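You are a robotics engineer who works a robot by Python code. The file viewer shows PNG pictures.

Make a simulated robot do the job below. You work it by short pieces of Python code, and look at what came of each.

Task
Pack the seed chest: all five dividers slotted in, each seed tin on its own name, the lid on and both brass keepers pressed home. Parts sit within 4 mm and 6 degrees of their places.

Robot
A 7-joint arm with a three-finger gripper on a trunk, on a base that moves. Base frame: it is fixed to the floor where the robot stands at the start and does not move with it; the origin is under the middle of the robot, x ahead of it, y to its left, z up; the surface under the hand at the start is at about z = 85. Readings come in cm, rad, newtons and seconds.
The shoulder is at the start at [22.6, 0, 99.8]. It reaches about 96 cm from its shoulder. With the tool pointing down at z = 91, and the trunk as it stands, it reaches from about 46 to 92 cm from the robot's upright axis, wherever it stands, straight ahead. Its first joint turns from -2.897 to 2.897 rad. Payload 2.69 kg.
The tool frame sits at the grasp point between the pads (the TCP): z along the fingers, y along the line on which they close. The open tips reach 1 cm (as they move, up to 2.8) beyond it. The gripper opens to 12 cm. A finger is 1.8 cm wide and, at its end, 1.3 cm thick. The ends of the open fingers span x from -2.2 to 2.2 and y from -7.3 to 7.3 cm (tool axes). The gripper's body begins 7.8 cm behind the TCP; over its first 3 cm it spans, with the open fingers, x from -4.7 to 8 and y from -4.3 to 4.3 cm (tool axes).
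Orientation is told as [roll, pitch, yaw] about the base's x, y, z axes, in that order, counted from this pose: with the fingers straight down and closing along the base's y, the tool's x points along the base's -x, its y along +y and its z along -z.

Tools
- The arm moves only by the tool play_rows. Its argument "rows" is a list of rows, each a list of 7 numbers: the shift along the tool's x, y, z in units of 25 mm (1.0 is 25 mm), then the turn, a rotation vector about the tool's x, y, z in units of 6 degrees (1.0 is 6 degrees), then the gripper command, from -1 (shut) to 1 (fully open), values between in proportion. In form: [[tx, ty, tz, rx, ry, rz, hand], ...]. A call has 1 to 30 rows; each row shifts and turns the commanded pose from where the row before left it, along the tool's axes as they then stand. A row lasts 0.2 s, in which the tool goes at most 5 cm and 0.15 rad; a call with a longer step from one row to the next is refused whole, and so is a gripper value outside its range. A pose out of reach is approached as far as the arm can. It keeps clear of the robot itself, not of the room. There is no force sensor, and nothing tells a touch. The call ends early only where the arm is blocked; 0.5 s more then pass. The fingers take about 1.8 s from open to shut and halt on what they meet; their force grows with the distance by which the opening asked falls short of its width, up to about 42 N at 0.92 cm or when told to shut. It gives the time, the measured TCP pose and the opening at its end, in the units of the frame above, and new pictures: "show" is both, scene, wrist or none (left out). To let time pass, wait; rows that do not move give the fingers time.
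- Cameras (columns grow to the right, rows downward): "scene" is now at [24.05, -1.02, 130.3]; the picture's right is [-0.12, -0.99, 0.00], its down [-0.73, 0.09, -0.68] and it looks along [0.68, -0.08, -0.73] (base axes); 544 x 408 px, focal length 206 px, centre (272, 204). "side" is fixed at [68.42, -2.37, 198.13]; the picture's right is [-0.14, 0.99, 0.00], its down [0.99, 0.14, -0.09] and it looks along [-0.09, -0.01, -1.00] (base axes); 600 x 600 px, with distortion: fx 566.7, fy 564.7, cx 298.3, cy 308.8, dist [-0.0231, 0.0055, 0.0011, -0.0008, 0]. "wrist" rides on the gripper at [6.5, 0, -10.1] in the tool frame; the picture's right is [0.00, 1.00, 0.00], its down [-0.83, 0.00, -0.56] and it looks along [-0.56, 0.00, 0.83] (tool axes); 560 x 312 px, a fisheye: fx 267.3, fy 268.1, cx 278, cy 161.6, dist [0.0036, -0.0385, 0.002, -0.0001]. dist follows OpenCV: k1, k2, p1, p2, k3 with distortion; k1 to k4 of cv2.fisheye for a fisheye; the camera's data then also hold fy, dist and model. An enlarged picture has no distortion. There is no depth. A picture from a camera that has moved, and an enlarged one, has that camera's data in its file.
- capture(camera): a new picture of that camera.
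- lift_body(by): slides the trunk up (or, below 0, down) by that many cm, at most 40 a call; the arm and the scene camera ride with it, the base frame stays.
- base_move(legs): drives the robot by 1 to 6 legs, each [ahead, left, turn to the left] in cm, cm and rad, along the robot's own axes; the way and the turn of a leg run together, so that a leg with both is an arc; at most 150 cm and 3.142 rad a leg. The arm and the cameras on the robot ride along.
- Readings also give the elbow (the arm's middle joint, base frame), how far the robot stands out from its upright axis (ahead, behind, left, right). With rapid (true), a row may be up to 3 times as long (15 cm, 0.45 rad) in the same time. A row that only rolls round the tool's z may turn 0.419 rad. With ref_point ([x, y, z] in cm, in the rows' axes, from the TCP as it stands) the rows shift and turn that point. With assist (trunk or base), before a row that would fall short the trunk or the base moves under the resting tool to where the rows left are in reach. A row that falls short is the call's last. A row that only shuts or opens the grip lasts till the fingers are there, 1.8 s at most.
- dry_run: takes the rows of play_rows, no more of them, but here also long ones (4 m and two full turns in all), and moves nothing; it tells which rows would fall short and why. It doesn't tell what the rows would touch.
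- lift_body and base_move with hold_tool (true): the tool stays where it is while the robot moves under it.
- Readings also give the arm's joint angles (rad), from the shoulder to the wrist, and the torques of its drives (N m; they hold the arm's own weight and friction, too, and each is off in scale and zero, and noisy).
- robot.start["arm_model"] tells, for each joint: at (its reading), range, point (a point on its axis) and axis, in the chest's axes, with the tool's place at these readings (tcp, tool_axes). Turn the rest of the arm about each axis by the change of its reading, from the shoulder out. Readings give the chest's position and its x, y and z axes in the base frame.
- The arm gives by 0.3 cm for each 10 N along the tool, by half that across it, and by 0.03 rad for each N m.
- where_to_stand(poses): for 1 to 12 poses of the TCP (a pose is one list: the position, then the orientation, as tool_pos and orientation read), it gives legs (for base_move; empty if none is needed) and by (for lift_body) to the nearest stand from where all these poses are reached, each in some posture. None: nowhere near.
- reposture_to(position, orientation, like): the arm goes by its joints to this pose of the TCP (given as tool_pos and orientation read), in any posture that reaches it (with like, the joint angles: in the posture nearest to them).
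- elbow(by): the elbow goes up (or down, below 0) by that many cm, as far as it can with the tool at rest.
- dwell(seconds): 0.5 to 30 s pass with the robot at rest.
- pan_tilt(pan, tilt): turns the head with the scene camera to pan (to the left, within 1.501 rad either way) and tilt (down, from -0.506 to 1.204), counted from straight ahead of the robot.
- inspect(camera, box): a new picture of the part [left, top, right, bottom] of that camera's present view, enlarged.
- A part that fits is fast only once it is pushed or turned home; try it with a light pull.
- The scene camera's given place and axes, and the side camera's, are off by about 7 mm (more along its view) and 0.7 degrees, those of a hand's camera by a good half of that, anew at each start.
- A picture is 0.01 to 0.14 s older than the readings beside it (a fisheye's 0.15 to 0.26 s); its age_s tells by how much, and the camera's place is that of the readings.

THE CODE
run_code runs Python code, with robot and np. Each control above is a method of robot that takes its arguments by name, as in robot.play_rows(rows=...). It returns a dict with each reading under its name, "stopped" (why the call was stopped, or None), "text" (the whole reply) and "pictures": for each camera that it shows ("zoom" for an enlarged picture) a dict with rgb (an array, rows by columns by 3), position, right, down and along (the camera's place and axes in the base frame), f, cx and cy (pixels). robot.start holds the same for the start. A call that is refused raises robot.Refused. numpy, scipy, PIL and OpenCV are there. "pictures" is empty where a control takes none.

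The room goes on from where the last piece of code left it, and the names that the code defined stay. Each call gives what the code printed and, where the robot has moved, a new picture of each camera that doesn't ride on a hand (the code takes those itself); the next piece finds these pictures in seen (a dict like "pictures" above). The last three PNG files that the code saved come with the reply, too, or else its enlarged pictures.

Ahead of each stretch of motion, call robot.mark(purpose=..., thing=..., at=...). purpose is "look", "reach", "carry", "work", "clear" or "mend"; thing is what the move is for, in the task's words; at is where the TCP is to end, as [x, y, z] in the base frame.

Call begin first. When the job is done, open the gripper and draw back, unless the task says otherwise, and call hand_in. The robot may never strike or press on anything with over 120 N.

Request:
begin()

```text
The code runs in /workdir/runs/start0.
t: 0.0
tool_pos: [56.7, -8.79, 109.79]
orientation: [0.0, 0.0, 0.0]
opening: 11.98
joint angles: [-0.81, 1.979, 0.909, 1.864, 0.929, 2.011, 1.799]
joint torques: [-0.04, 11.84, -6.63, -3.92, -0.06, 0.0, 0.0]
elbow: [46.81, 21.36, 116.03]
trunk travel left (down, up): [-57.5, 3.8]
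robot x, y, heading: [-0.07, -0.27, 0.002]
stands out: [61.4, 30.6, 30.6, 30.6]
chest position: [12.63, 0.05, 99.68]
chest axes: [[1.0, 0.0, 0.0], [0.0, 1.0, 0.0], [0.0, 0.0, 1.0]]
head pan, tilt: [-0.12, 0.822]
at 0 s; pictures: scene, side
```

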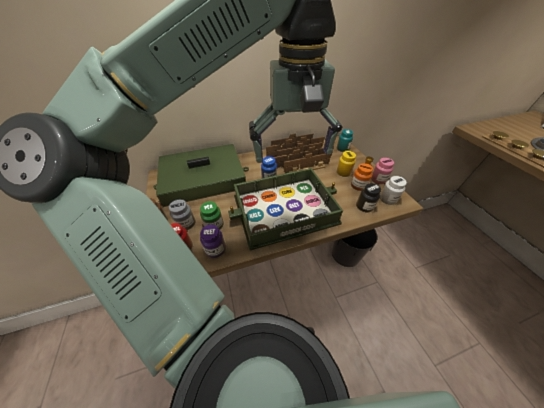

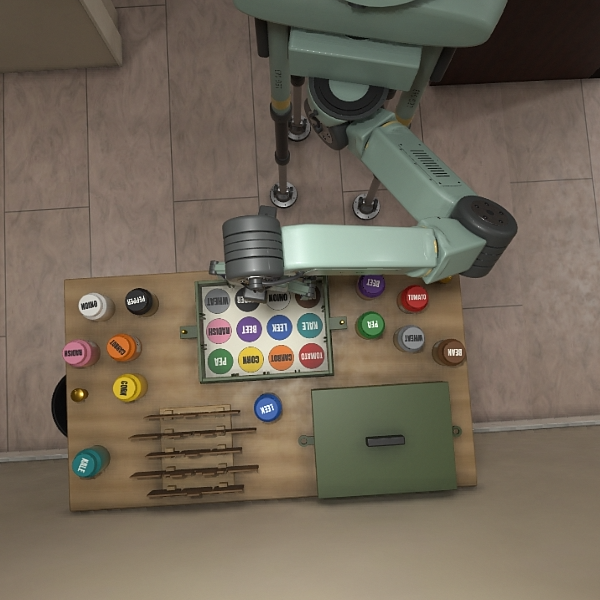

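```python
print(robot.start.keys())
for k,v in robot.start.items():
    if k not in('pictures',): print(k, v)
for k,v in robot.start['pictures'].items():
    print(k,{a:b for a,b in v.items() if a!='rgb'})
from PIL import Image
def save(p,name):
    Image.fromarray(np.asarray(p['rgb']).astype(np.uint8)).save(name)
r=robot.inspect(camera='side',box=[170,250,370,400]); save(r['pictures']['zoom'],'a.png'); print({a:b for a,b in r['pictures']['zoom'].items() if a!='rgb'}, r['pictures']['zoom']['rgb'].shape)
r=robot.inspect(camera='side',box=[110,380,290,520]); save(r['pictures']['zoom'],'b.png')
r=robot.inspect(camera='scene',box=[215,110,365,260]); save(r['pictures']['zoom'],'c.png')
print(r['text'])
```

```text
dict_keys(['stopped', 'text', 't', 'tool_pos', 'orientation', 'opening', 'joint angles', 'joint torques', 'elbow', 'trunk travel left (down, up)', 'robot x, y, heading', 'stands out', 'chest position', 'chest axes', 'head pan, tilt', 'pictures', 'arm_model'])
stopped None
text t: 0.0
tool_pos: [56.7, -8.79, 109.79]
orientation: [0.0, 0.0, 0.0]
opening: 11.98
joint angles: [-0.81, 1.979, 0.909, 1.864, 0.929, 2.011, 1.799]
joint torques: [-0.04, 11.84, -6.63, -3.92, -0.06, 0.0, 0.0]
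elbow: [46.81, 21.36, 116.03]
trunk travel left (down, up): [-57.5, 3.8]
robot x, y, heading: [-0.07, -0.27, 0.002]
stands out: [61.4, 30.6, 30.6, 30.6]
chest position: [12.63, 0.05, 99.68]
chest axes: [[1.0, 0.0, 0.0], [0.0, 1.0, 0.0], [0.0, 0.0, 1.0]]
head pan, tilt: [-0.12, 0.822]
t 0.0
tool_pos [56.7, -8.79, 109.79]
orientation [0.0, 0.0, 0.0]
opening 11.98
joint angles [-0.81, 1.979, 0.909, 1.864, 0.929, 2.011, 1.799]
joint torques [-0.04, 11.84, -6.63, -3.92, -0.06, 0.0, 0.0]
elbow [46.81, 21.36, 116.03]
trunk travel left (down, up) [-57.5, 3.8]
robot x, y, heading [-0.07, -0.27, 0.002]
stands out [61.4, 30.6, 30.6, 30.6]
chest position [12.63, 0.05, 99.68]
chest axes [[1.0, 0.0, 0.0], [0.0, 1.0, 0.0], [0.0, 0.0, 1.0]]
head pan, tilt [-0.12, 0.822]
arm_model {'at': [-0.81036, 1.97851, 0.90932, 1.86331, 0.92834, 2.00992, 1.79909], 'range': [[-2.86234, 2.86234], [-1.15192, 2.16421], [-2.56563, 2.56563], [0.03491, 2.56563], [-2.86234, 2.86234], [-2.00713, 2.00713], [-3.00197, 3.00197]], 'point': [[10.0, 0.0, 10.0], [10.0, 0.0, 0.0], [16.83, 7.18, 4.28], [34.2, 21.41, 16.26], [39.1, 12.77, 23.08], [44.11, -8.81, 33.5], [44.11, -8.82, 26.5]], 'axis': [[0.0, 0.0, -1.0], [0.7246, -0.6892, 0.0], [0.6327, 0.6652, 0.3965], [0.6607, -0.1967, -0.7244], [0.2043, -0.8815, 0.4257], [0.9742, 0.2258, 0.0], [0.0002, -0.0005, -1.0]], 'slides': [False, False, False, False, False, False, False], 'tcp': [44.11, -8.83, 9.96], 'tool_axes': [[-1.0, 0.0006, -0.0002], [0.0006, 1.0, -0.0005], [0.0002, -0.0005, -1.0]]}
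scene {'position': array([ 24.05,  -1.02, 130.3 ]), 'right': array([-0.1202, -0.9928,  0.    ]), 'down': array([-0.7275,  0.0881, -0.6804]), 'along': array([ 0.6755, -0.0818, -0.7328]), 'f': 206.5, 'cx': 272.0, 'cy': 204.0, 'age_s': 0.024}
wrist {'position': array([ 50.09,  -8.85, 119.83]), 'right': array([-0.0056,  1.    , -0.0016]), 'down': array([0.8313, 0.0056, 0.5557]), 'along': array([ 0.5557,  0.0018, -0.8313]), 'f': 267.3, 'cx': 278.0, 'cy': 161.6, 'fy': 268.1, 'dist': array([ 0.0036, -0.0385,  0.002 , -0.0001]), 'model': 'fisheye', 'age_s': 0.214}
side {'position': array([ 68.42,  -2.37, 198.13]), 'right': array([-0.1399,  0.9902,  0.    ]), 'down': array([ 0.9863,  0.1394, -0.088 ]), 'along': array([-0.0871, -0.0123, -0.9961]), 'f': 566.7, 'cx': 298.3, 'cy': 308.8, 'fy': 564.7, 'dist': array([-0.0231,  0.0055,  0.0011, -0.0008,  0.    ]), 'model': 'radial', 'age_s': 0.051}
{'position': array([ 68.42,  -2.37, 198.13]), 'right': array([-0.1399,  0.9902,  0.    ]), 'down': array([ 0.9863,  0.1394, -0.088 ]), 'along': array([-0.0871, -0.0123, -0.9961]), 'f': 1698.0, 'cx': 384.7, 'cy': 251.3, 'age_s': 0.051} (600, 600, 3)
2.72 times; it has an f, cx and cy of its own
at 0 s; pictures: a.png, b.png, c.png
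```

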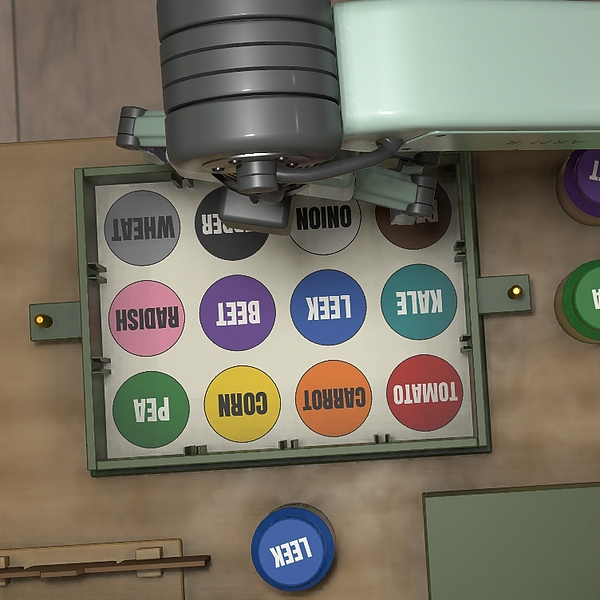

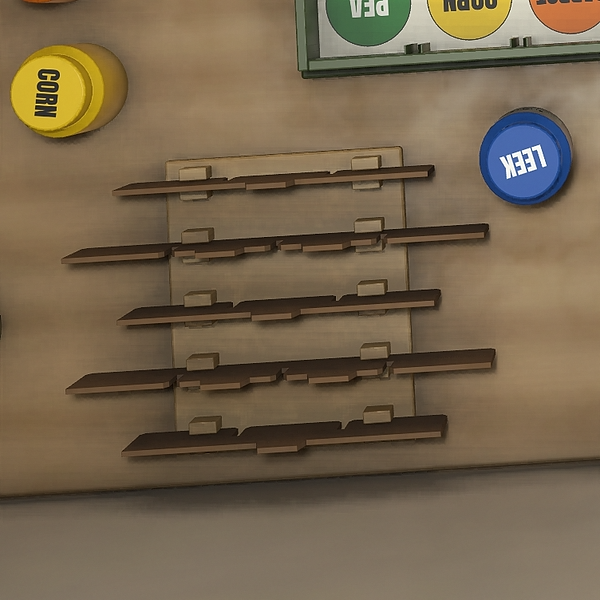

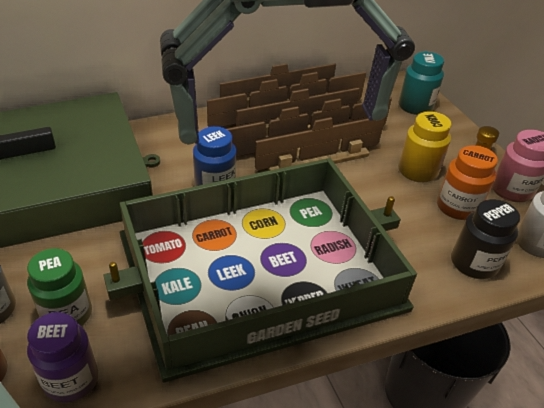

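```python
Z={}
def zoom(cam,box,name):
    r=robot.inspect(camera=cam,box=box); p=r['pictures']['zoom']; save(p,name); Z[name]=p; return p
zoom('scene',[258,122,338,182],'a.png')
zoom('side',[50,280,170,420],'b.png')
zoom('side',[340,250,480,390],'c.png')
```

```text
at 0 s; pictures: a.png, b.png, c.png
```

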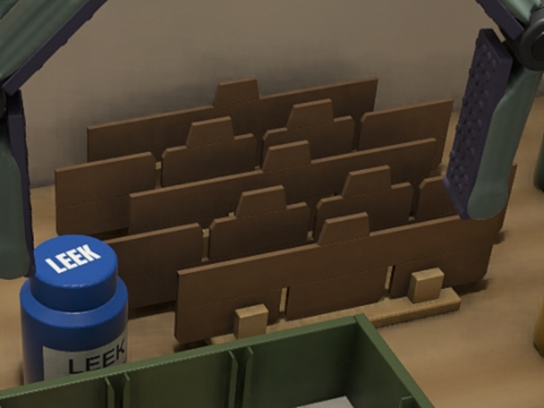

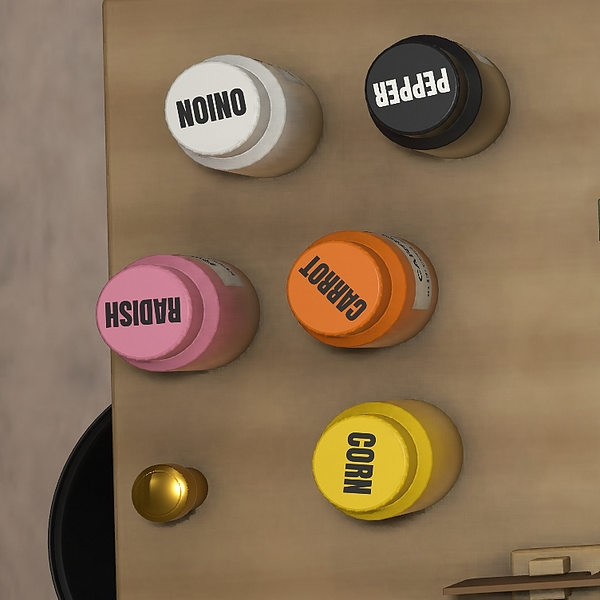

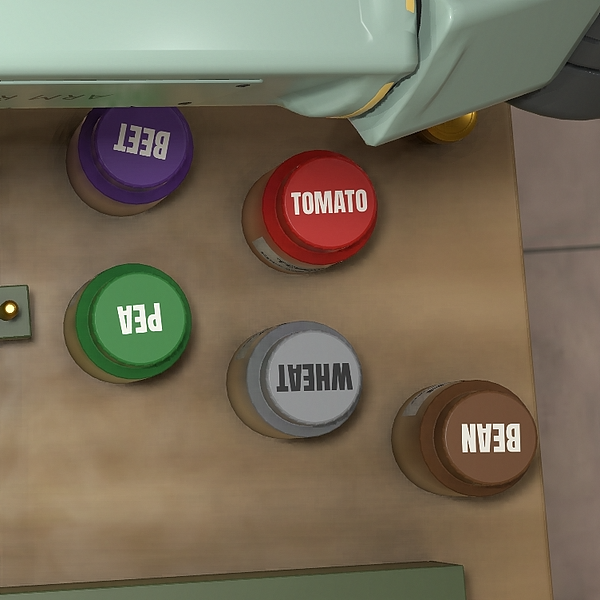

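```python
zoom('scene',[140,130,260,220],'a.png')
zoom('side',[285,350,485,520],'b.png')
w=robot.capture(camera='wrist')['pictures']['wrist']; save(w,'c.png')
```

```text
at 0 s; pictures: a.png, b.png, c.png
```

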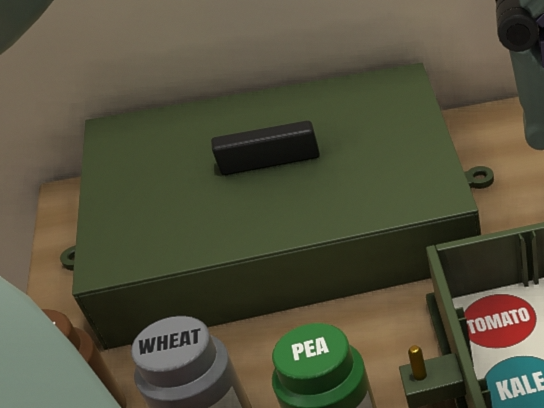

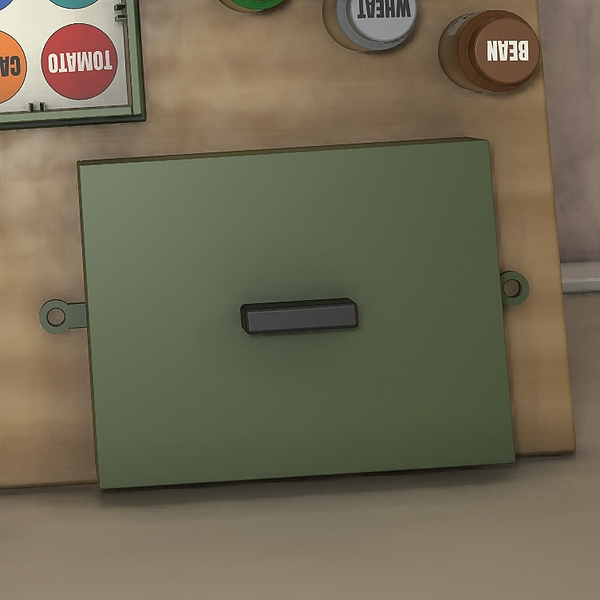

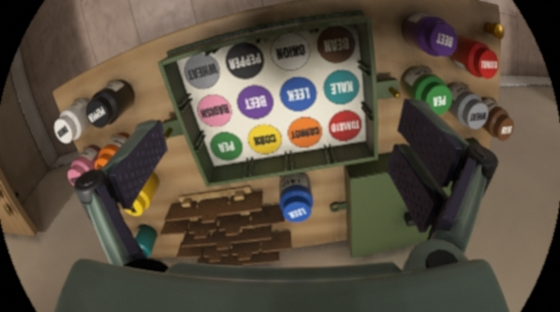

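```python
import cv2, pickle
def info(p): return {a:(np.round(b,4).tolist() if isinstance(b,np.ndarray) else b) for a,b in p.items() if a!='rgb'}
p=zoom('wrist',[150,0,410,200],'a.png'); print(info(p),p['rgb'].shape)
p=zoom('wrist',[150,170,310,275],'b.png'); print(info(p),p['rgb'].shape)
p=zoom('scene',[225,165,350,255],'c.png'); print(info(p),p['rgb'].shape)
```

```text
{'position': [50.09, -8.85, 119.83], 'right': [-0.0056, 1.0, -0.0016], 'down': [0.8313, 0.0056, 0.5557], 'along': [0.5557, 0.0018, -0.8313], 'f': 447.5, 'cx': 274.4, 'cy': 418.8, 'age_s': 0.214} (560, 560, 3)
{'position': [50.09, -8.85, 119.83], 'right': [-0.0056, 1.0, -0.0016], 'down': [0.8313, 0.0056, 0.5557], 'along': [0.5557, 0.0018, -0.8313], 'f': 813.6, 'cx': 455.6, 'cy': 65.7, 'age_s': 0.214} (560, 560, 3)
{'position': [24.05, -1.02, 130.3], 'right': [-0.1202, -0.9928, 0.0], 'down': [-0.7275, 0.0881, -0.6804], 'along': [0.6755, -0.0818, -0.7328], 'f': 898.6, 'cx': 204.5, 'cy': 177.9, 'age_s': 0.024} (408, 544, 3)
at 0 s; pictures: a.png, b.png, c.png
```

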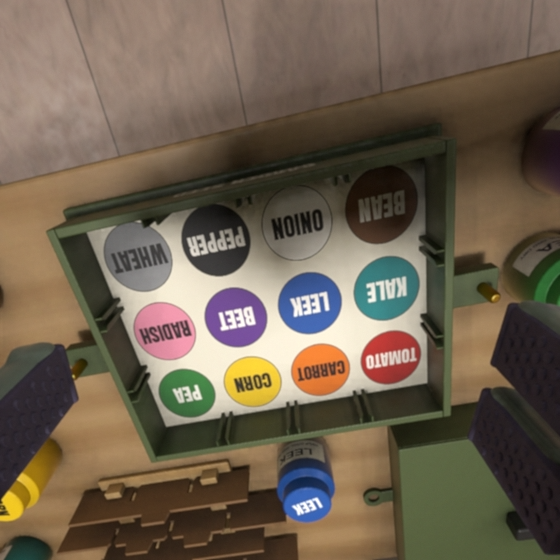

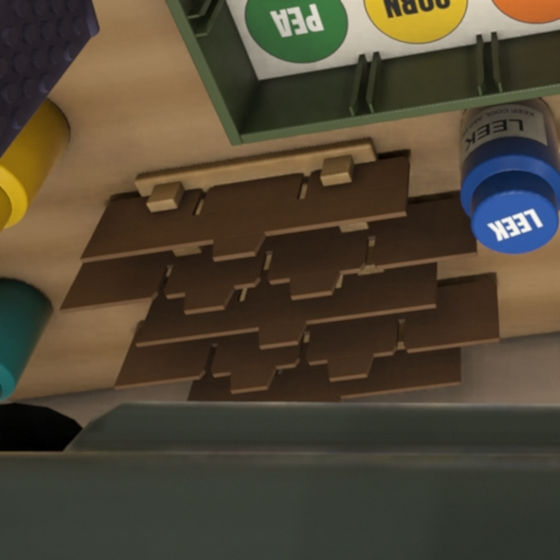

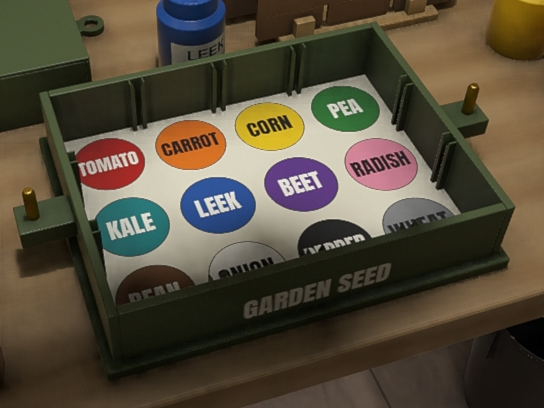

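```python
from scipy.spatial.transform import Rotation as Rot
from scipy.optimize import least_squares
import time
def mosaic(cam,box,zf=6.0,tile=None):
    # stitch enlarged tiles to one pinhole picture
    l,t,r_,b=box
    tw,th={'side':(100,100),'scene':(90,68),'wrist':(70,70)}[cam] if tile is None else tile
    nx=max(1,int(np.ceil((r_-l-tw)/(tw*0.9)))+1); ny=max(1,int(np.ceil((b-t-th)/(th*0.9)))+1)
    xs=np.linspace(l,max(l,r_-tw),nx); ys=np.linspace(t,max(t,b-th),ny)
    ps=[]
    for y in ys:
        for x in xs:
            ps.append(robot.inspect(camera=cam,box=[int(x),int(y),int(x)+tw,int(y)+th])['pictures']['zoom'])
    f={'side':566.7,'scene':206.5,'wrist':267.3}[cam]*zf
    x0=min((-0.5-p['cx'])/p['f'] for p in ps); x1=max((p['rgb'].shape[1]-p['cx'])/p['f'] for p in ps)
    y0=min((-0.5-p['cy'])/p['f'] for p in ps); y1=max((p['rgb'].shape[0]-p['cy'])/p['f'] for p in ps)
    W=int((x1-x0)*f); H=int((y1-y0)*f); cx=-x0*f; cy=-y0*f
    acc=np.zeros((H,W,3),np.float32); wt=np.zeros((H,W),np.float32)
    for p in ps:
        s=f/p['f']; M=np.array([[s,0,cx-s*p['cx']],[0,s,cy-s*p['cy']]])
        h,w=p['rgb'].shape[:2]
        m=np.minimum.outer(np.minimum(np.arange(h),np.arange(h)[::-1]),np.minimum(np.arange(w),np.arange(w)[::-1])).astype(np.float32)
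        m=(m**2)*s**-4
        mm=cv2.warpAffine(m,M,(W,H)); acc+=cv2.warpAffine(p['rgb'].astype(np.float32),M,(W,H),flags=cv2.INTER_CUBIC)*mm[...,None]; wt+=mm
    out=dict(ps[0]); out.update(rgb=np.clip(acc/np.maximum(wt,1e-6)[...,None],0,255).astype(np.uint8),f=f,cx=cx,cy=cy,cam=cam)
    out['tiles']=[(p['f'],p['cx'],p['cy']) for p in ps]
    return out
t0=time.time()
S0=mosaic('side',[50,255,490,515]); print(S0['rgb'].shape,time.time()-t0,S0['tiles'][:3])
C0=mosaic('scene',[140,115,430,280]); print(C0['rgb'].shape,time.time()-t0,C0['tiles'][:3])
save(S0,'a.png'); save(C0,'b.png')
```

```text
(1574, 2655, 3) 19.829344272613525 [(3373.4, 1483.4, 323.7), (3381.9, 976.8, 323.2), (3387.5, 469.1, 322.7)]
(990, 1744, 3) 28.303317546844482 [(1238.8, 794.0, 534.0), (1238.8, 398.0, 534.0), (1238.8, -4.0, 534.0)]
at 0 s; pictures: b.png
```

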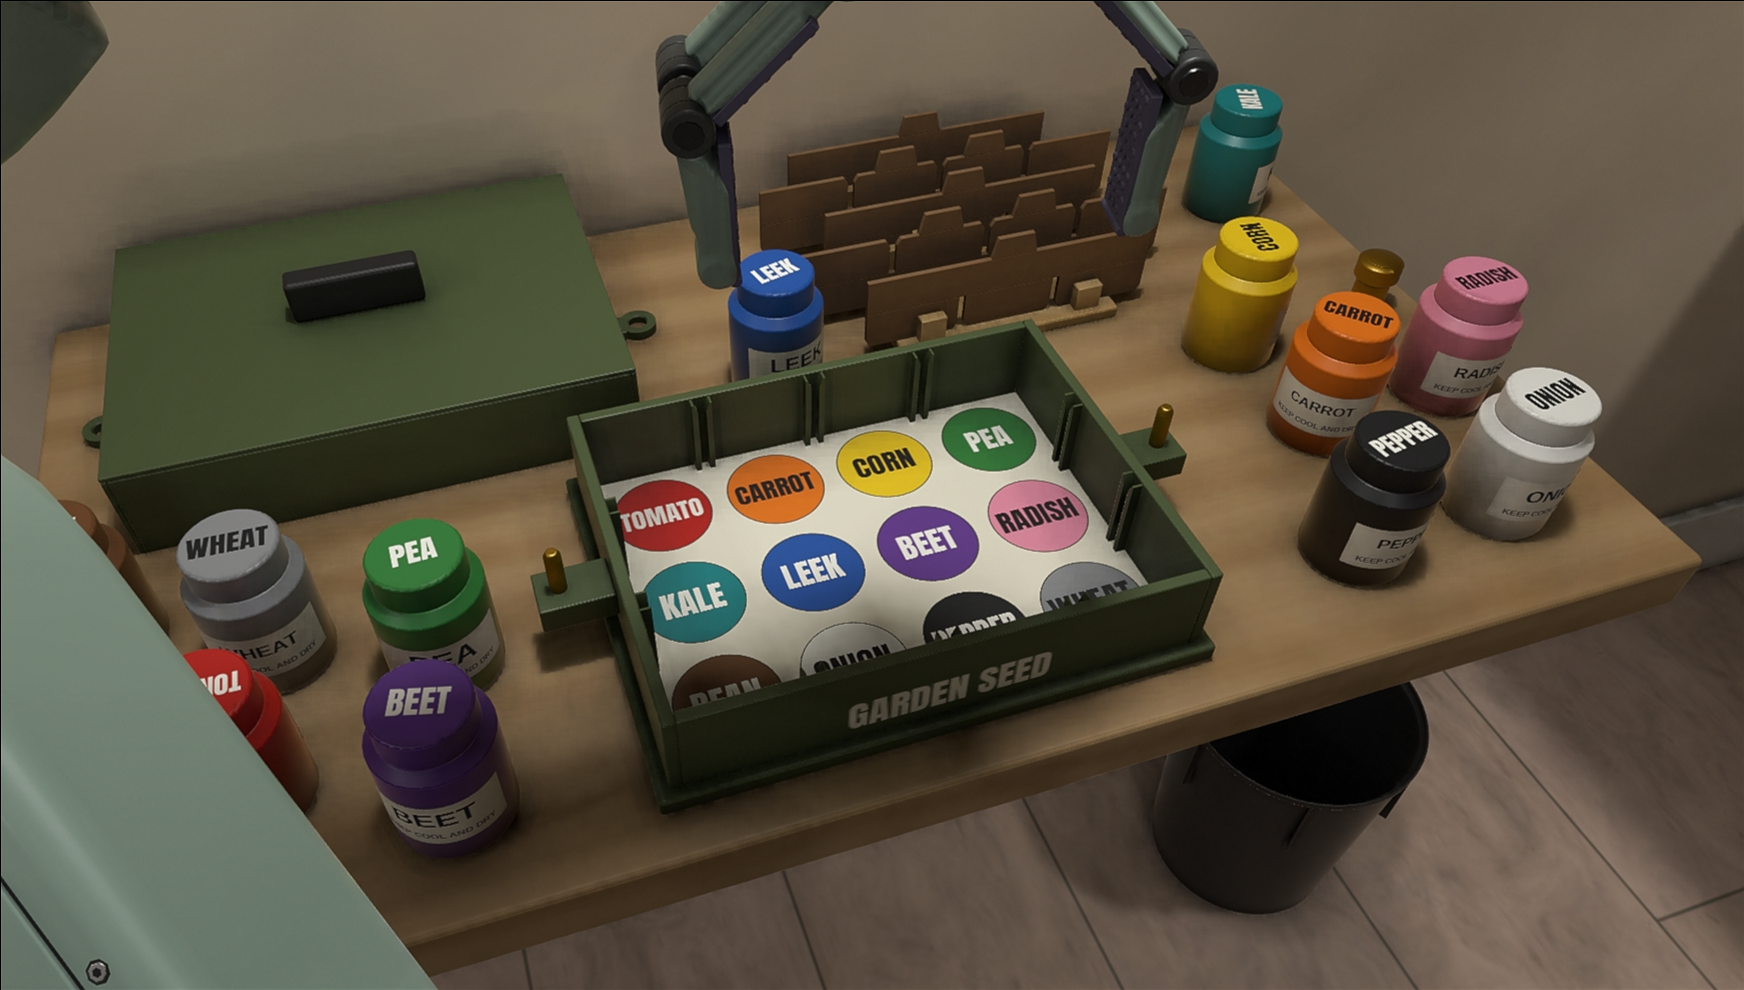

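```python
W0=mosaic('wrist',[140,10,440,270],zf=5.0); print(W0['rgb'].shape,W0['tiles'][:4])
Image.fromarray(S0['rgb']).resize((1770,1049)).save('a.png'); save(W0,'b.png')
```

```text
(1727, 1983, 3) [(1397.1, 928.3, 1009.2), (1605.8, 598.8, 1064.1), (1692.5, 192.1, 1091.3), (1533.9, -181.1, 1044.6)]
at 0 s; pictures: a.png, b.png
```

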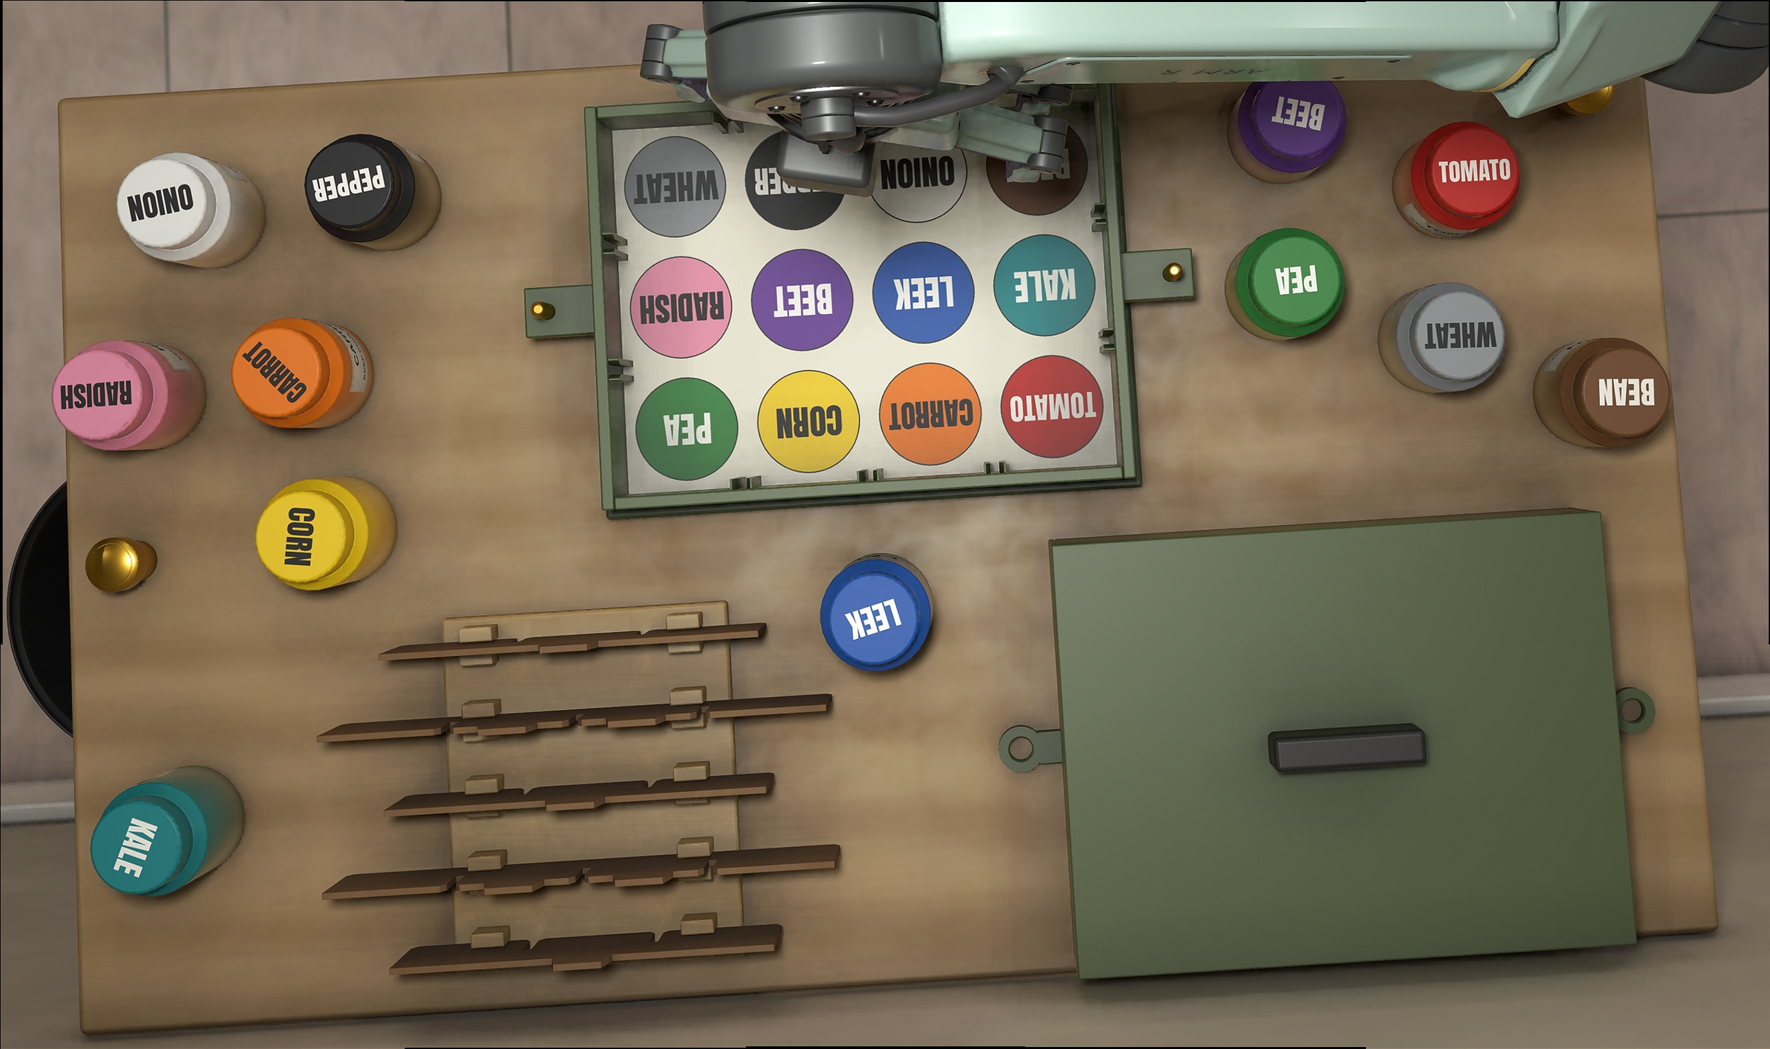

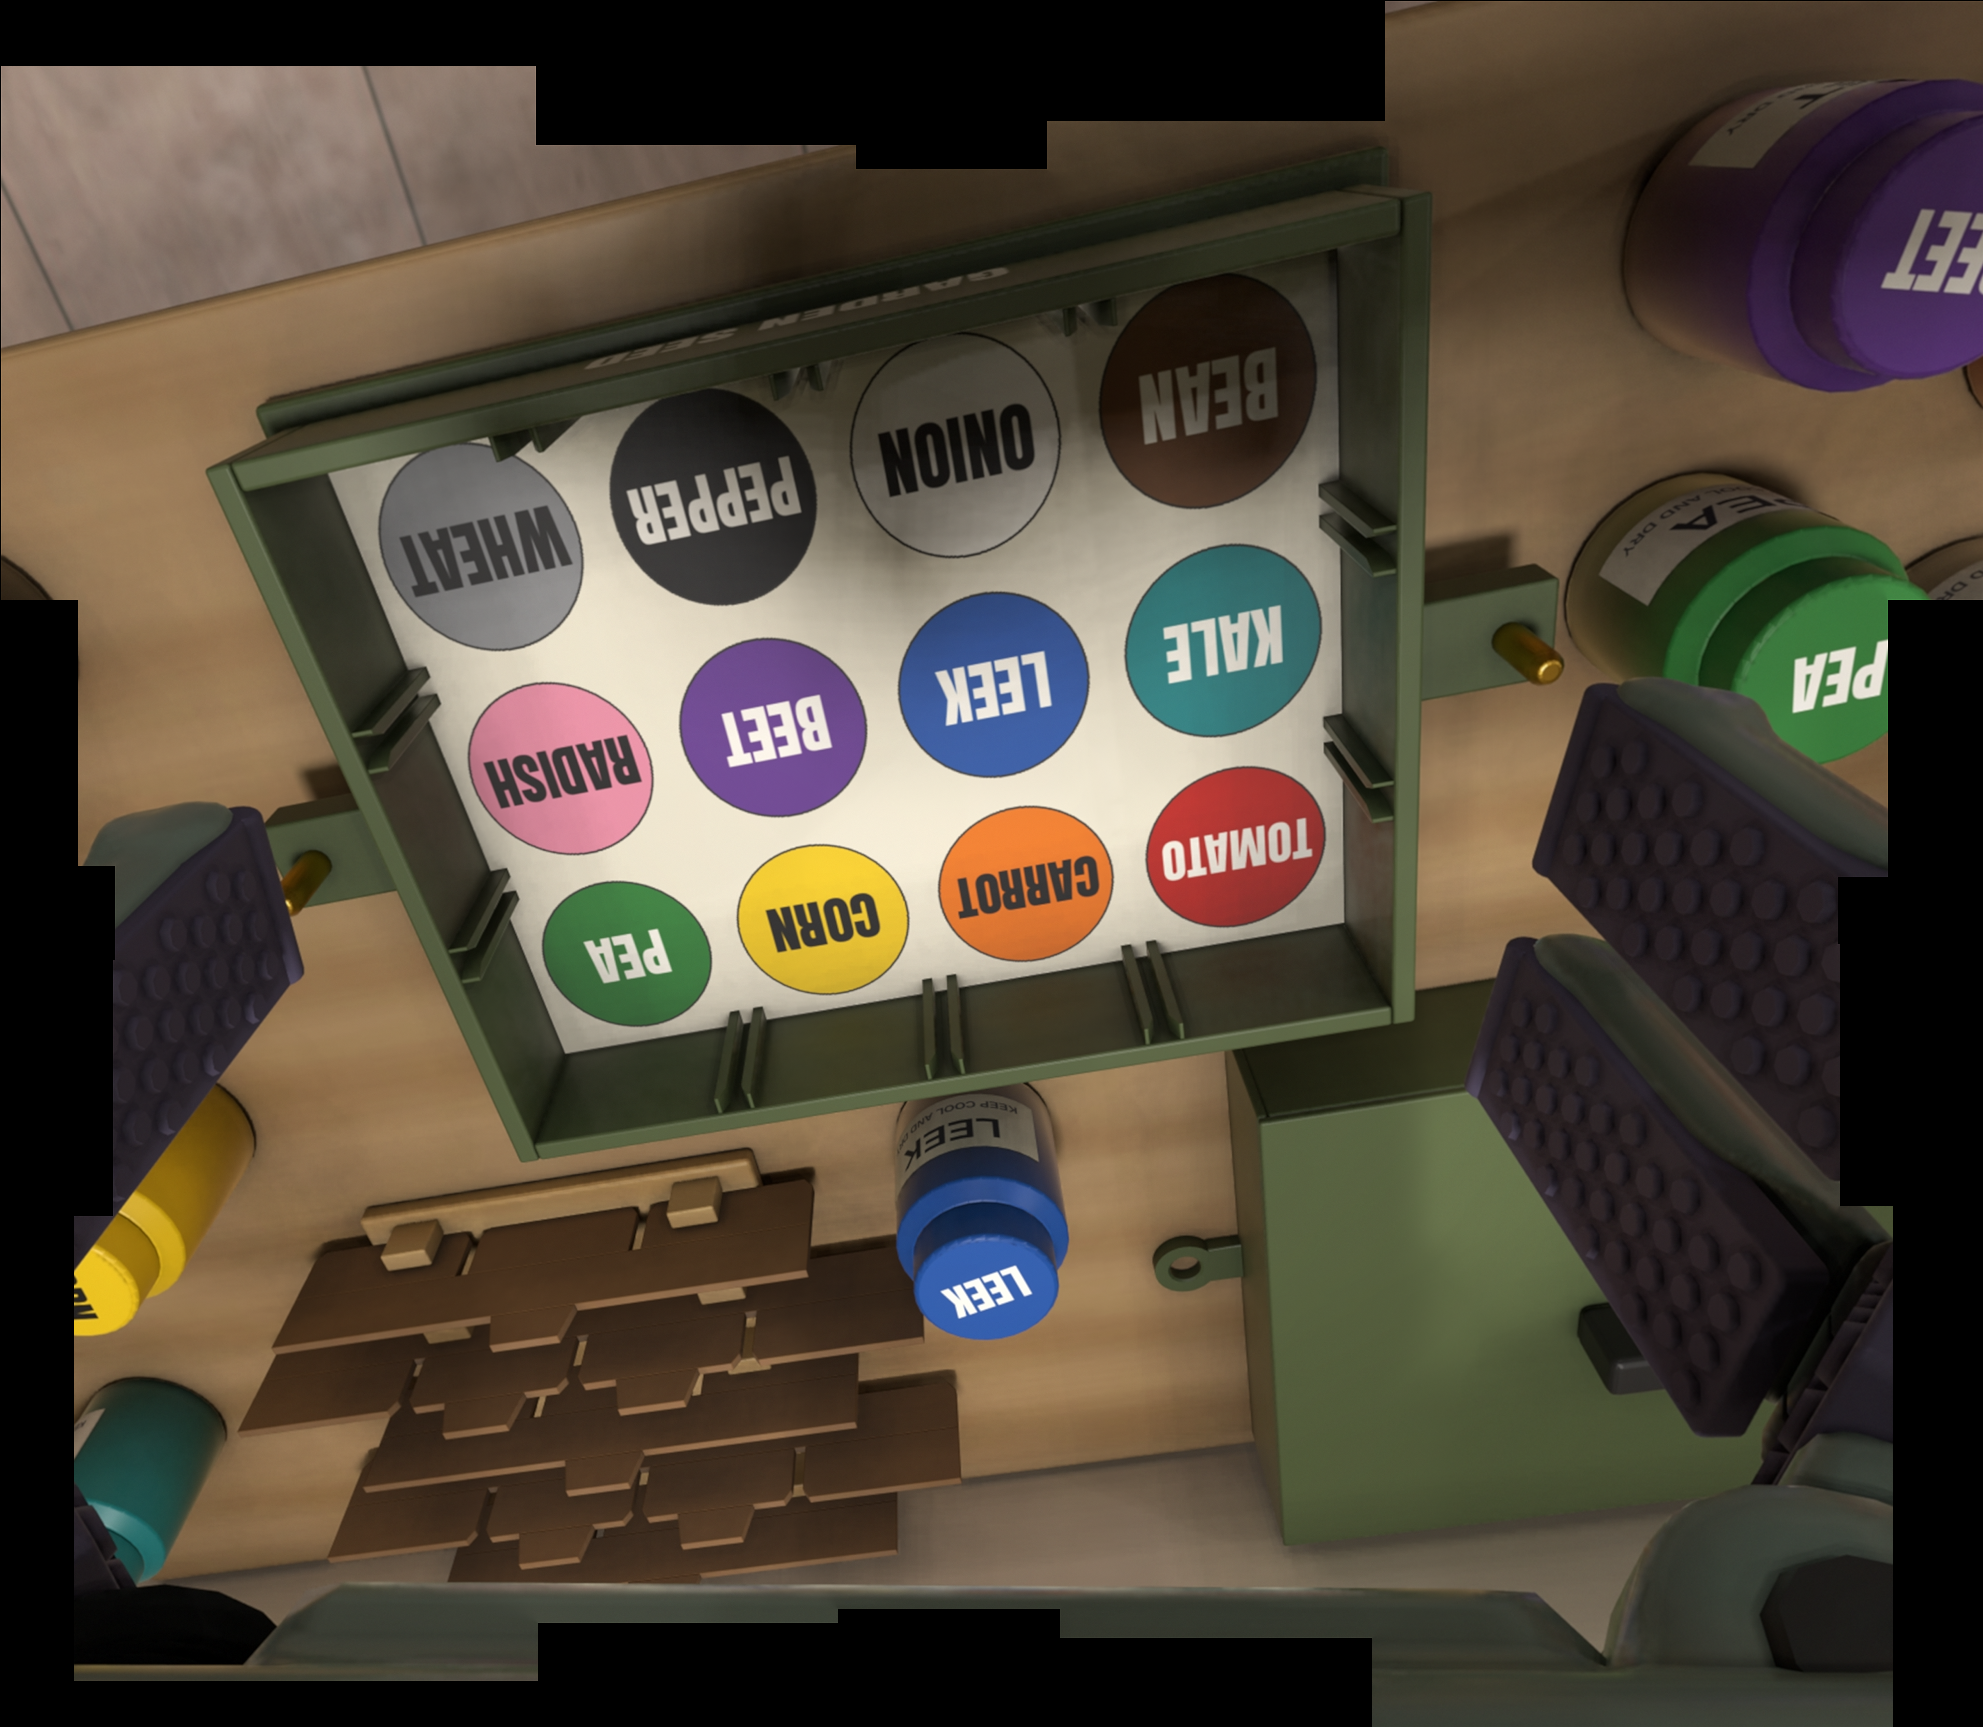

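```python
CORR={'side':np.zeros(6),'scene':np.zeros(6),'wrist':np.zeros(6)}
def camRT(p,corr=None):
    corr=CORR if corr is None else corr
    R=np.array([p['right'],p['down'],p['along']]).T
    U,_,Vt=np.linalg.svd(R); R=U@Vt
    c=corr[p['cam']]
    pos=np.array(p['position'])+R@c[3:]; R=R@Rot.from_rotvec(c[:3]).as_matrix()
    if 'adj' in p:
        a=p['adj']; pos=pos+a[3:]; R=Rot.from_rotvec(a[:3]).as_matrix()@R
    return R,pos
def proj(p,X,corr=None):
    R,t=camRT(p,corr); q=(np.asarray(X,float)-t)@R
    return np.stack([p['cx']+p['f']*q[...,0]/q[...,2],p['cy']+p['f']*q[...,1]/q[...,2]],-1)
def ray(p,uv,corr=None):
    R,t=camRT(p,corr); uv=np.asarray(uv,float)
    d=np.stack([(uv[...,0]-p['cx'])/p['f'],(uv[...,1]-p['cy'])/p['f'],np.ones(uv.shape[:-1])],-1)@R.T
    return t,d
def onz(p,uv,z,corr=None):
    t,d=ray(p,uv,corr); return t+d*((z-t[2])/d[...,2:3])
def tri(obs,corr=None):
    A=np.zeros((3,3)); b=np.zeros(3)
    for p,uv in obs:
        t,d=ray(p,uv,corr); d=d/np.linalg.norm(d); M=np.eye(3)-np.outer(d,d); A+=M; b+=M@t
    return np.linalg.solve(A,b)
s=lambda u,v:(S0,(u*1.5+.25,v*1.5+.25)); c=lambda u,v:(C0,(u,v)); w=lambda u,v:(W0,(u,v))
PTS={
'NR':[s(585,108),c(1222,575),w(206,471)],
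'FR':[s(604,510),c(1033,320),w(521,1161)],
'FL':[s(1139,476),c(568,417),w(1414,1020)],
'NL':[c(663,731),w(1432,194)],
'pinR':[s(539,310),c(1165,407),w(288,908)],
'pinL':[s(1175,271),c(551,552),w(1549,670)],
'leek':[s(873,620),c(775,270),w(986,1291)],
'dPEA':[s(687,429),c(989,439),w(627,954)],
'dTOM':[s(1052,406),w(1236,847)],
'dCORN':[s(808,421),c(884,464),w(823,920)],
'dCAR':[s(930,414),c(775,489),w(1026,885)],
'dRAD':[s(681,307),c(1038,515),w(561,769)],
'dBEET':[s(802,300),c(928,543),w(773,728)],
'dLEEK':[s(923,292),c(813,572),w(994,685)],
'dKALE':[s(1044,285),c(694,601),w(1223,641)],
'dWH':[s(675,186),w(481,548)],
'lidNR':[s(1052,546),c(636,372),w(1266,1120)],
'lidFR':[s(1079,978),c(562,175),w(1285,1544)],
'lidFL':[s(1637,943),c(117,250)],
'lidNL':[s(1601,513),c(98,480)],
'lidringR':[s(1021,748),c(638,321),w(1183,1266)],
'd1L':[s(765,634),c(867,283),w(808,1274)],
'd1R':[s(379,657),w(272,1351)],
'd2L':[s(831,708),c(759,192),w(924,1338)],
'd2R':[s(317,739),w(239,1433)],
'd3L':[s(773,790),c(824,214),w(856,1425)],
'd3R':[s(384,812),c(1096,165),w(364,1490)],
'd4L':[s(839,865),w(961,1481)],
'd4R':[s(322,896),c(1110,132),w(328,1559)],
'd5L':[s(780,947),c(788,154),w(897,1551)],
'd5R':[s(390,971),c(1043,112)],
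'onion':[s(160,201),c(1555,394)],
'pepper':[s(348,183),c(1404,440)],
'radish':[s(96,395),c(1486,276)],
'carrot':[s(276,372),c(1357,314)],
'corn':[s(300,536),c(1260,237)],
'kale':[s(136,847),c(1249,100)],
'wheat':[s(1460,335),c(227,542)],
'pea':[s(1297,279),c(413,552)],
'beet':[s(1298,116),c(418,700)],
'keepR':[s(112,565),c(1380,263)],
'tabNR':[s(59,100),c(1701,560)],
}
names=list(PTS)
def unpack(x): return {'side':x[0:6],'scene':x[6:12],'wrist':x[12:18]}
SIG=np.array([.007]*3+[.4,.4,.7]+[.007]*3+[.4,.4,.7]+[.004]*3+[.22,.22,.35])
def res(x):
    corr=unpack(x); r=[x[:18]/SIG]
    X=x[18:].reshape(-1,3)
    for n,P in zip(names,X):
        for p,uv in PTS[n]: r.append((proj(p,P,corr)-uv)/2.0)
    return np.concatenate(r)
x0=np.concatenate([np.zeros(18)]+[tri(PTS[n]) for n in names])
sol=least_squares(res,x0,loss='soft_l1')
CORR=unpack(sol.x.copy()); print({k:np.round(v,4) for k,v in CORR.items()})
P3={}
for n,P in zip(names,sol.x[18:].reshape(-1,3)):
    P3[n]=P; print(n,np.round(P,2),[np.round(proj(p,P)-uv,1).tolist() for p,uv in PTS[n]])
```

```text
{'side': array([ 4.200e-03,  7.800e-03, -1.000e-04, -5.830e-02,  1.145e-01,
        5.491e-01]), 'scene': array([-2.0000e-04, -1.5000e-03, -4.3000e-03, -3.1130e-01,  3.8830e-01,
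       -1.0831e+00]), 'wrist': array([-0.0026, -0.0011, -0.0002, -0.0776,  0.0896, -0.0429])}
NR [ 56.1  -23.27  90.16] [[-0.5, 0.3], [0.3, -0.9], [0.5, -0.6]]
FR [ 74.78 -19.45  90.09] [[-1.2, -0.3], [-1.8, -0.7], [0.3, -0.4]]
FL [69.74  5.16 90.09] [[-4.1, 0.5], [-1.2, -0.0], [1.0, -0.5]]
NL [51.06  1.37 89.77] [[-2.1, -0.7], [-0.7, -0.4]]
pinR [ 65.97 -23.66  91.13] [[1.3, 1.0], [-1.0, 0.1], [-1.9, -0.4]]
pinL [59.93  5.62 90.98] [[0.1, -0.4], [0.5, 0.9], [0.2, 0.7]]
leek [77.9  -6.06 92.1 ] [[1.1, -0.0], [0.8, 0.6], [-0.5, 0.5]]
dPEA [ 70.57 -16.72  85.52] [[-0.3, -0.2], [-0.3, 0.3], [0.1, 0.3]]
dTOM [66.95  0.93 85.48] [[0.6, -0.2], [-0.5, 0.2]]
dCORN [ 69.37 -10.85  85.5 ] [[0.8, 0.3], [0.6, -0.3], [-0.4, -0.2]]
dCAR [68.18 -4.96 85.49] [[0.9, 0.1], [0.7, -0.3], [-0.4, -0.1]]
dRAD [ 64.68 -17.91  85.57] [[-0.1, -0.3], [-0.2, 0.6], [-0.1, 0.5]]
dBEET [ 63.5  -12.06  85.49] [[-0.1, -0.3], [0.0, 0.5], [0.1, 0.5]]
dLEEK [62.27 -6.17 85.49] [[0.5, -0.2], [0.4, 0.4], [-0.2, 0.4]]
dKALE [61.07 -0.29 85.5 ] [[0.4, -0.7], [-0.1, 0.7], [-0.3, 0.9]]
dWH [ 58.79 -19.12  85.62] [[-0.2, -0.1], [0.1, 0.0]]
lidNR [73.52  1.77 89.6 ] [[2.4, -0.4], [-1.2, -1.5], [-4.9, -0.3]]
lidFR [93.01  5.69 89.7 ] [[1.4, -0.1], [0.1, -1.8], [-1.6, -0.5]]
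lidFL [87.93 31.21 89.48] [[-0.4, 0.1], [-0.8, 0.1]]
lidNL [68.39 27.25 89.54] [[-0.2, 0.0], [-0.2, 0.0]]
lidringR [83.65  1.69 85.03] [[-0.6, 0.1], [0.3, 0.7], [0.9, 0.3]]
d1L [ 79.47 -11.27  89.79] [[-5.8, -0.2], [-0.7, -0.5], [2.4, -0.4]]
d1R [ 83.   -28.8   89.84] [[0.1, 0.0], [-0.1, -0.0]]
d2L [82.42 -7.56 89.73] [[-0.8, -0.1], [34.9, 65.3], [4.3, 1.4]]
d2R [ 87.15 -31.05  89.73] [[0.7, 0.4], [-0.9, -0.2]]
d3L [86.52 -9.8  89.78] [[-4.8, -0.3], [-0.5, 0.3], [3.4, 0.1]]
d3R [ 89.99 -27.38  89.86] [[0.8, 0.4], [-0.9, -0.3], [-1.9, -0.5]]
d4L [89.48 -6.17 89.74] [[-1.9, -0.0], [2.4, -0.2]]
d4R [ 94.19 -29.62  89.71] [[0.9, 0.5], [0.3, -1.4], [-0.9, -1.0]]
d5L [93.54 -8.39 89.75] [[-3.7, -0.3], [-1.3, 0.7], [2.1, 0.3]]
d5R [ 97.11 -25.97  89.67] [[0.4, 0.2], [1.0, 0.0]]
onion [ 63.43 -41.68  92.37] [[0.1, 0.1], [0.2, 0.0]]
pepper [ 61.36 -33.24  92.2 ] [[-0.2, -0.1], [-0.3, -0.0]]
radish [ 72.7  -43.02  92.44] [[0.0, 0.0], [0.1, 0.0]]
carrot [ 70.51 -35.03  92.31] [[0.2, 0.2], [0.4, 0.0]]
corn [ 77.77 -32.7   92.26] [[0.1, 0.1], [0.2, 0.0]]
kale [ 92.61 -37.73  92.18] [[0.2, 0.1], [0.6, 0.0]]
wheat [61.13 19.1  92.06] [[0.4, -0.1], [0.5, -0.1]]
pea [59.6  11.23 92.1 ] [[0.1, -0.0], [0.1, -0.0]]
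beet [51.97 10.34 92.01] [[0.9, -0.0], [1.1, -0.1]]
keepR [ 80.78 -42.65  87.71] [[0.4, 0.3], [1.0, 0.1]]
tabNR [ 58.74 -50.46  84.64] [[-0.2, -0.2], [-0.3, -0.0]]
at 0 s; pictures: none, as the robot has not moved
```

```python
AM=robot.start['arm_model']
q0=np.array(AM['at']); JP=np.array(AM['point']); JA=np.array(AM['axis']); JA/=np.linalg.norm(JA,axis=1)[:,None]; JR=np.array(AM['range'])
def fk(q,chest=np.array([12.63,0.05,99.68]),full=False):
    R=np.eye(3); t=np.zeros(3); pts=[]
    for i in range(7):
        pts.append(R@JP[i]+t+chest)
        Ri=Rot.from_rotvec(JA[i]*(q[i]-q0[i])).as_matrix(); ti=JP[i]-Ri@JP[i]
        t=R@ti+t; R=R@Ri
    p=R@np.array(AM['tcp'])+t+chest; Rt=R@np.array(AM['tool_axes']).T
    return (p,Rt,pts) if full else (p,Rt)
R0=np.diag([-1.,1,-1])
def Rof(o): return Rot.from_euler('xyz',o).as_matrix()@R0
def ik(p,R,chest,qi=None):
    qi=q0 if qi is None else qi
    def f(q):
        pp,RR=fk(q,chest); return np.concatenate([(pp-p),30*Rot.from_matrix(RR@R.T).as_rotvec(),0.01*(q-qi)])
    s_=least_squares(f,np.clip(qi,JR[:,0]+.02,JR[:,1]-.02),bounds=(JR[:,0]+.01,JR[:,1]-.01))
    return s_.x,np.linalg.norm(s_.fun[:6])
Y=np.radians(11.5)
poses={'kale':[92.6,-37.7,93,0,0,Y],'kaleup':[92.6,-37.7,101,0,0,Y],'d5':[95.3,-17.2,99,0,0,Y+1.57],'beet':[52,10.3,93,0,0,Y],'beetup':[52,10.3,103,0,0,Y],'nl':[55.2,-1.5,94,0,0,Y],'nlup':[55.2,-1.5,103,0,0,Y],'nl2':[56.4,-7.4,103,0,0,Y],'keepL':[47,23,89,0,0,Y+1.57],'lid':[80.7,16.5,103,0,0,Y+1.57],'long1':[60,-9.7,92,0,0,Y+1.57]}
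print(robot.where_to_stand(poses=list(poses.values()))['text'])
for st in [(8,-10,0),(7,-12,0),(7,-12,3),(6,-14,2)]:
    ch=np.array([12.63,0.05,99.68])+st; print(st)
    for n,v in poses.items():
        q,e=ik(np.array(v[:3]),Rof(v[3:]),ch); print('  ',n,np.round(q,2),round(e,2))
```

```text
legs: [[22.5, -30.0, 0.0]]
by: 0.0
(8, -10, 0)
   kale [0.06 1.8  1.48 0.71 1.49 1.8  2.15] 0.0
   kaleup [0.28 1.92 1.51 0.27 1.53 1.92 2.38] 0.0
   d5 [-0.32  1.89  1.46  0.81  1.41  1.87  0.83] 0.0
   beet [-1.85  1.54  0.99  2.36  1.16  2.    2.35] 0.0
   beetup [-1.87  1.79  0.84  2.17  0.93  2.    2.41] 0.0
   nl [-1.45  1.55  0.91  2.44  1.05  2.    1.85] 0.0
   nlup [-1.47  1.78  0.78  2.25  0.85  2.    1.91] 0.0
   nl2 [-1.24  1.78  0.77  2.25  0.85  2.    1.68] 0.0
   keepL [-2.15  1.5   1.15  2.2   1.37  1.95  1.3 ] 0.0
   lid [-1.16  1.93  1.31  1.24  1.3   1.92  1.19] 0.0
   long1 [-1.39  2.08  1.2   2.38  0.96  1.44  0.33] 0.0
(7, -12, 0)
   kale [0.03 1.8  1.48 0.7  1.49 1.8  2.19] 0.0
   kaleup [0.28 1.92 1.51 0.2  1.56 1.92 2.45] 0.06
   d5 [-0.31  1.89  1.46  0.74  1.43  1.87  0.9 ] 0.0
   beet [-1.86  1.54  1.01  2.3   1.2   2.    2.42] 0.0
   beetup [-1.87  1.79  0.88  2.12  0.97  2.    2.48] 0.0
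   nl [-1.5   1.55  0.94  2.39  1.09  2.    1.94] 0.0
   nlup [-1.52  1.78  0.81  2.21  0.89  2.    2.  ] 0.0
   nl2 [-1.3   1.78  0.8   2.22  0.88  2.    1.78] 0.0
   keepL [-2.12  1.52  1.17  2.13  1.4   1.93  1.34] 0.0
   lid [-1.13  1.93  1.33  1.15  1.33  1.93  1.26] 0.0
   long1 [-1.41  2.03  1.21  2.35  1.    1.48  0.38] 0.0
(7, -12, 3)
   kale [-0.    1.75  1.49  0.77  1.5   1.76  2.16] 0.0
   kaleup [0.12 1.87 1.48 0.51 1.5  1.87 2.29] 0.0
   d5 [-0.35  1.85  1.47  0.82  1.43  1.83  0.86] 0.0
   beet [-1.86  1.47  1.07  2.34  1.28  2.    2.42] 0.0
   beetup [-1.86  1.72  0.91  2.18  1.04  2.    2.45] 0.0
   nl [-1.5   1.48  1.    2.44  1.17  2.    1.94] 0.0
   nlup [-1.5   1.7   0.84  2.28  0.95  2.    1.97] 0.0
   nl2 [-1.29  1.7   0.84  2.29  0.94  2.    1.74] 0.0
   keepL [-2.15  1.52  1.26  2.16  1.44  1.86  1.36] 0.0
   lid [-1.15  1.89  1.34  1.22  1.34  1.89  1.23] 0.0
   long1 [-1.39  1.97  1.28  2.39  1.09  1.47  0.33] 0.0
(6, -14, 2)
   kale [-0.01  1.77  1.49  0.72  1.5   1.77  2.22] 0.0
   kaleup [0.14 1.89 1.5  0.4  1.51 1.89 2.37] 0.0
   d5 [-0.32  1.86  1.47  0.71  1.45  1.85  0.95] 0.0
   beet [-1.86  1.5   1.07  2.27  1.29  2.    2.49] 0.0
   beetup [-1.86  1.75  0.94  2.1   1.06  2.    2.52] 0.0
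   nl [-1.54  1.51  1.    2.38  1.18  2.    2.03] 0.0
   nlup [-1.54  1.74  0.86  2.22  0.97  2.    2.07] 0.0
   nl2 [-1.34  1.73  0.85  2.24  0.95  2.    1.85] 0.0
   keepL [-2.12  1.54  1.25  2.08  1.44  1.87  1.4 ] 0.0
   lid [-1.11  1.9   1.35  1.09  1.37  1.91  1.32] 0.0
   long1 [-1.42  1.95  1.27  2.34  1.09  1.51  0.4 ] 0.0
at 0 s; pictures: scene, side
```

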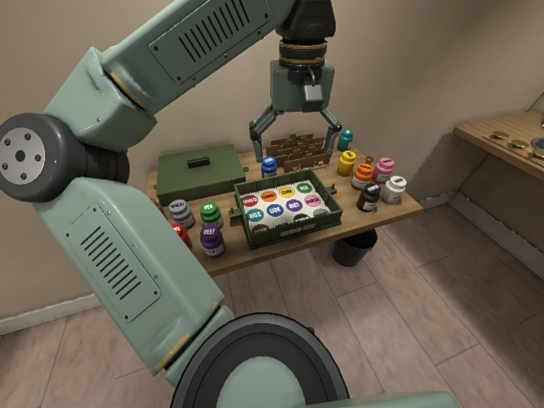

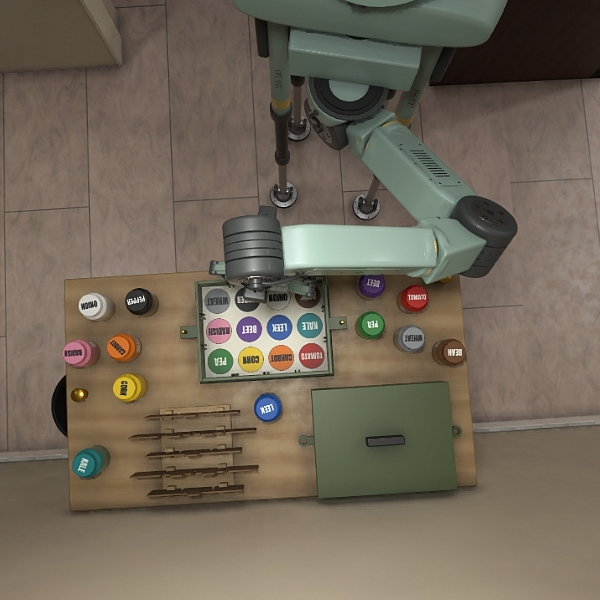

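```python
def Ryaw(y): return Rof([0,0,y])
def rows_between(p0,R0_,poses,hands):
    rows=[]; p=np.array(p0,float); R=R0_.copy()
    for (p1,R1),h in zip(poses,hands):
        t=R.T@(np.array(p1)-p)/2.5; r=Rot.from_matrix(R.T@R1).as_rotvec()/np.radians(6)
        rows.append([*map(float,t),*map(float,r),float(h)]); p=np.array(p1,float); R=R1
    return rows
pS=np.array(robot.start['tool_pos']); RS=Rof(robot.start['orientation'])
for st in [(8,-12),(9,-16),(12,-20)]:
    print('STAND',st)
    for seq in (['kaleup','kale','kaleup','nl2','nlup','nl','nlup','beetup','beet','beetup','keepL'],['d5','long1','lid']):
        ps=[(np.array(poses[n][:3])-[st[0],st[1],0],Rof(poses[n][3:])) for n in seq]
        print(robot.dry_run(rows=rows_between(pS,RS,ps,[0]*len(ps)))['text'])
```

```text
STAND (8, -12)
would fall short: row 11 (row 11: the arm would meet the robot's body; short by 3.9 cm and 0.314 rad; another posture of the arm reaches the last pose; with assist the robot looks for a place from which the rows are in reach)
every row is in reach
STAND (9, -16)
would fall short: row 11 (row 11: the arm would meet the robot's body; short by 7.6 cm and 0.611 rad; another posture of the arm reaches the last pose; with assist the robot looks for a place from which the rows are in reach)
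every row is in reach
STAND (12, -20)
would fall short: row 11 (row 11: the arm would meet the robot's body; short by 19.5 cm and 1.571 rad; another posture of the arm reaches the last pose; with assist the robot looks for a place from which the rows are in reach)
every row is in reach
at 0 s; pictures: scene, side
```

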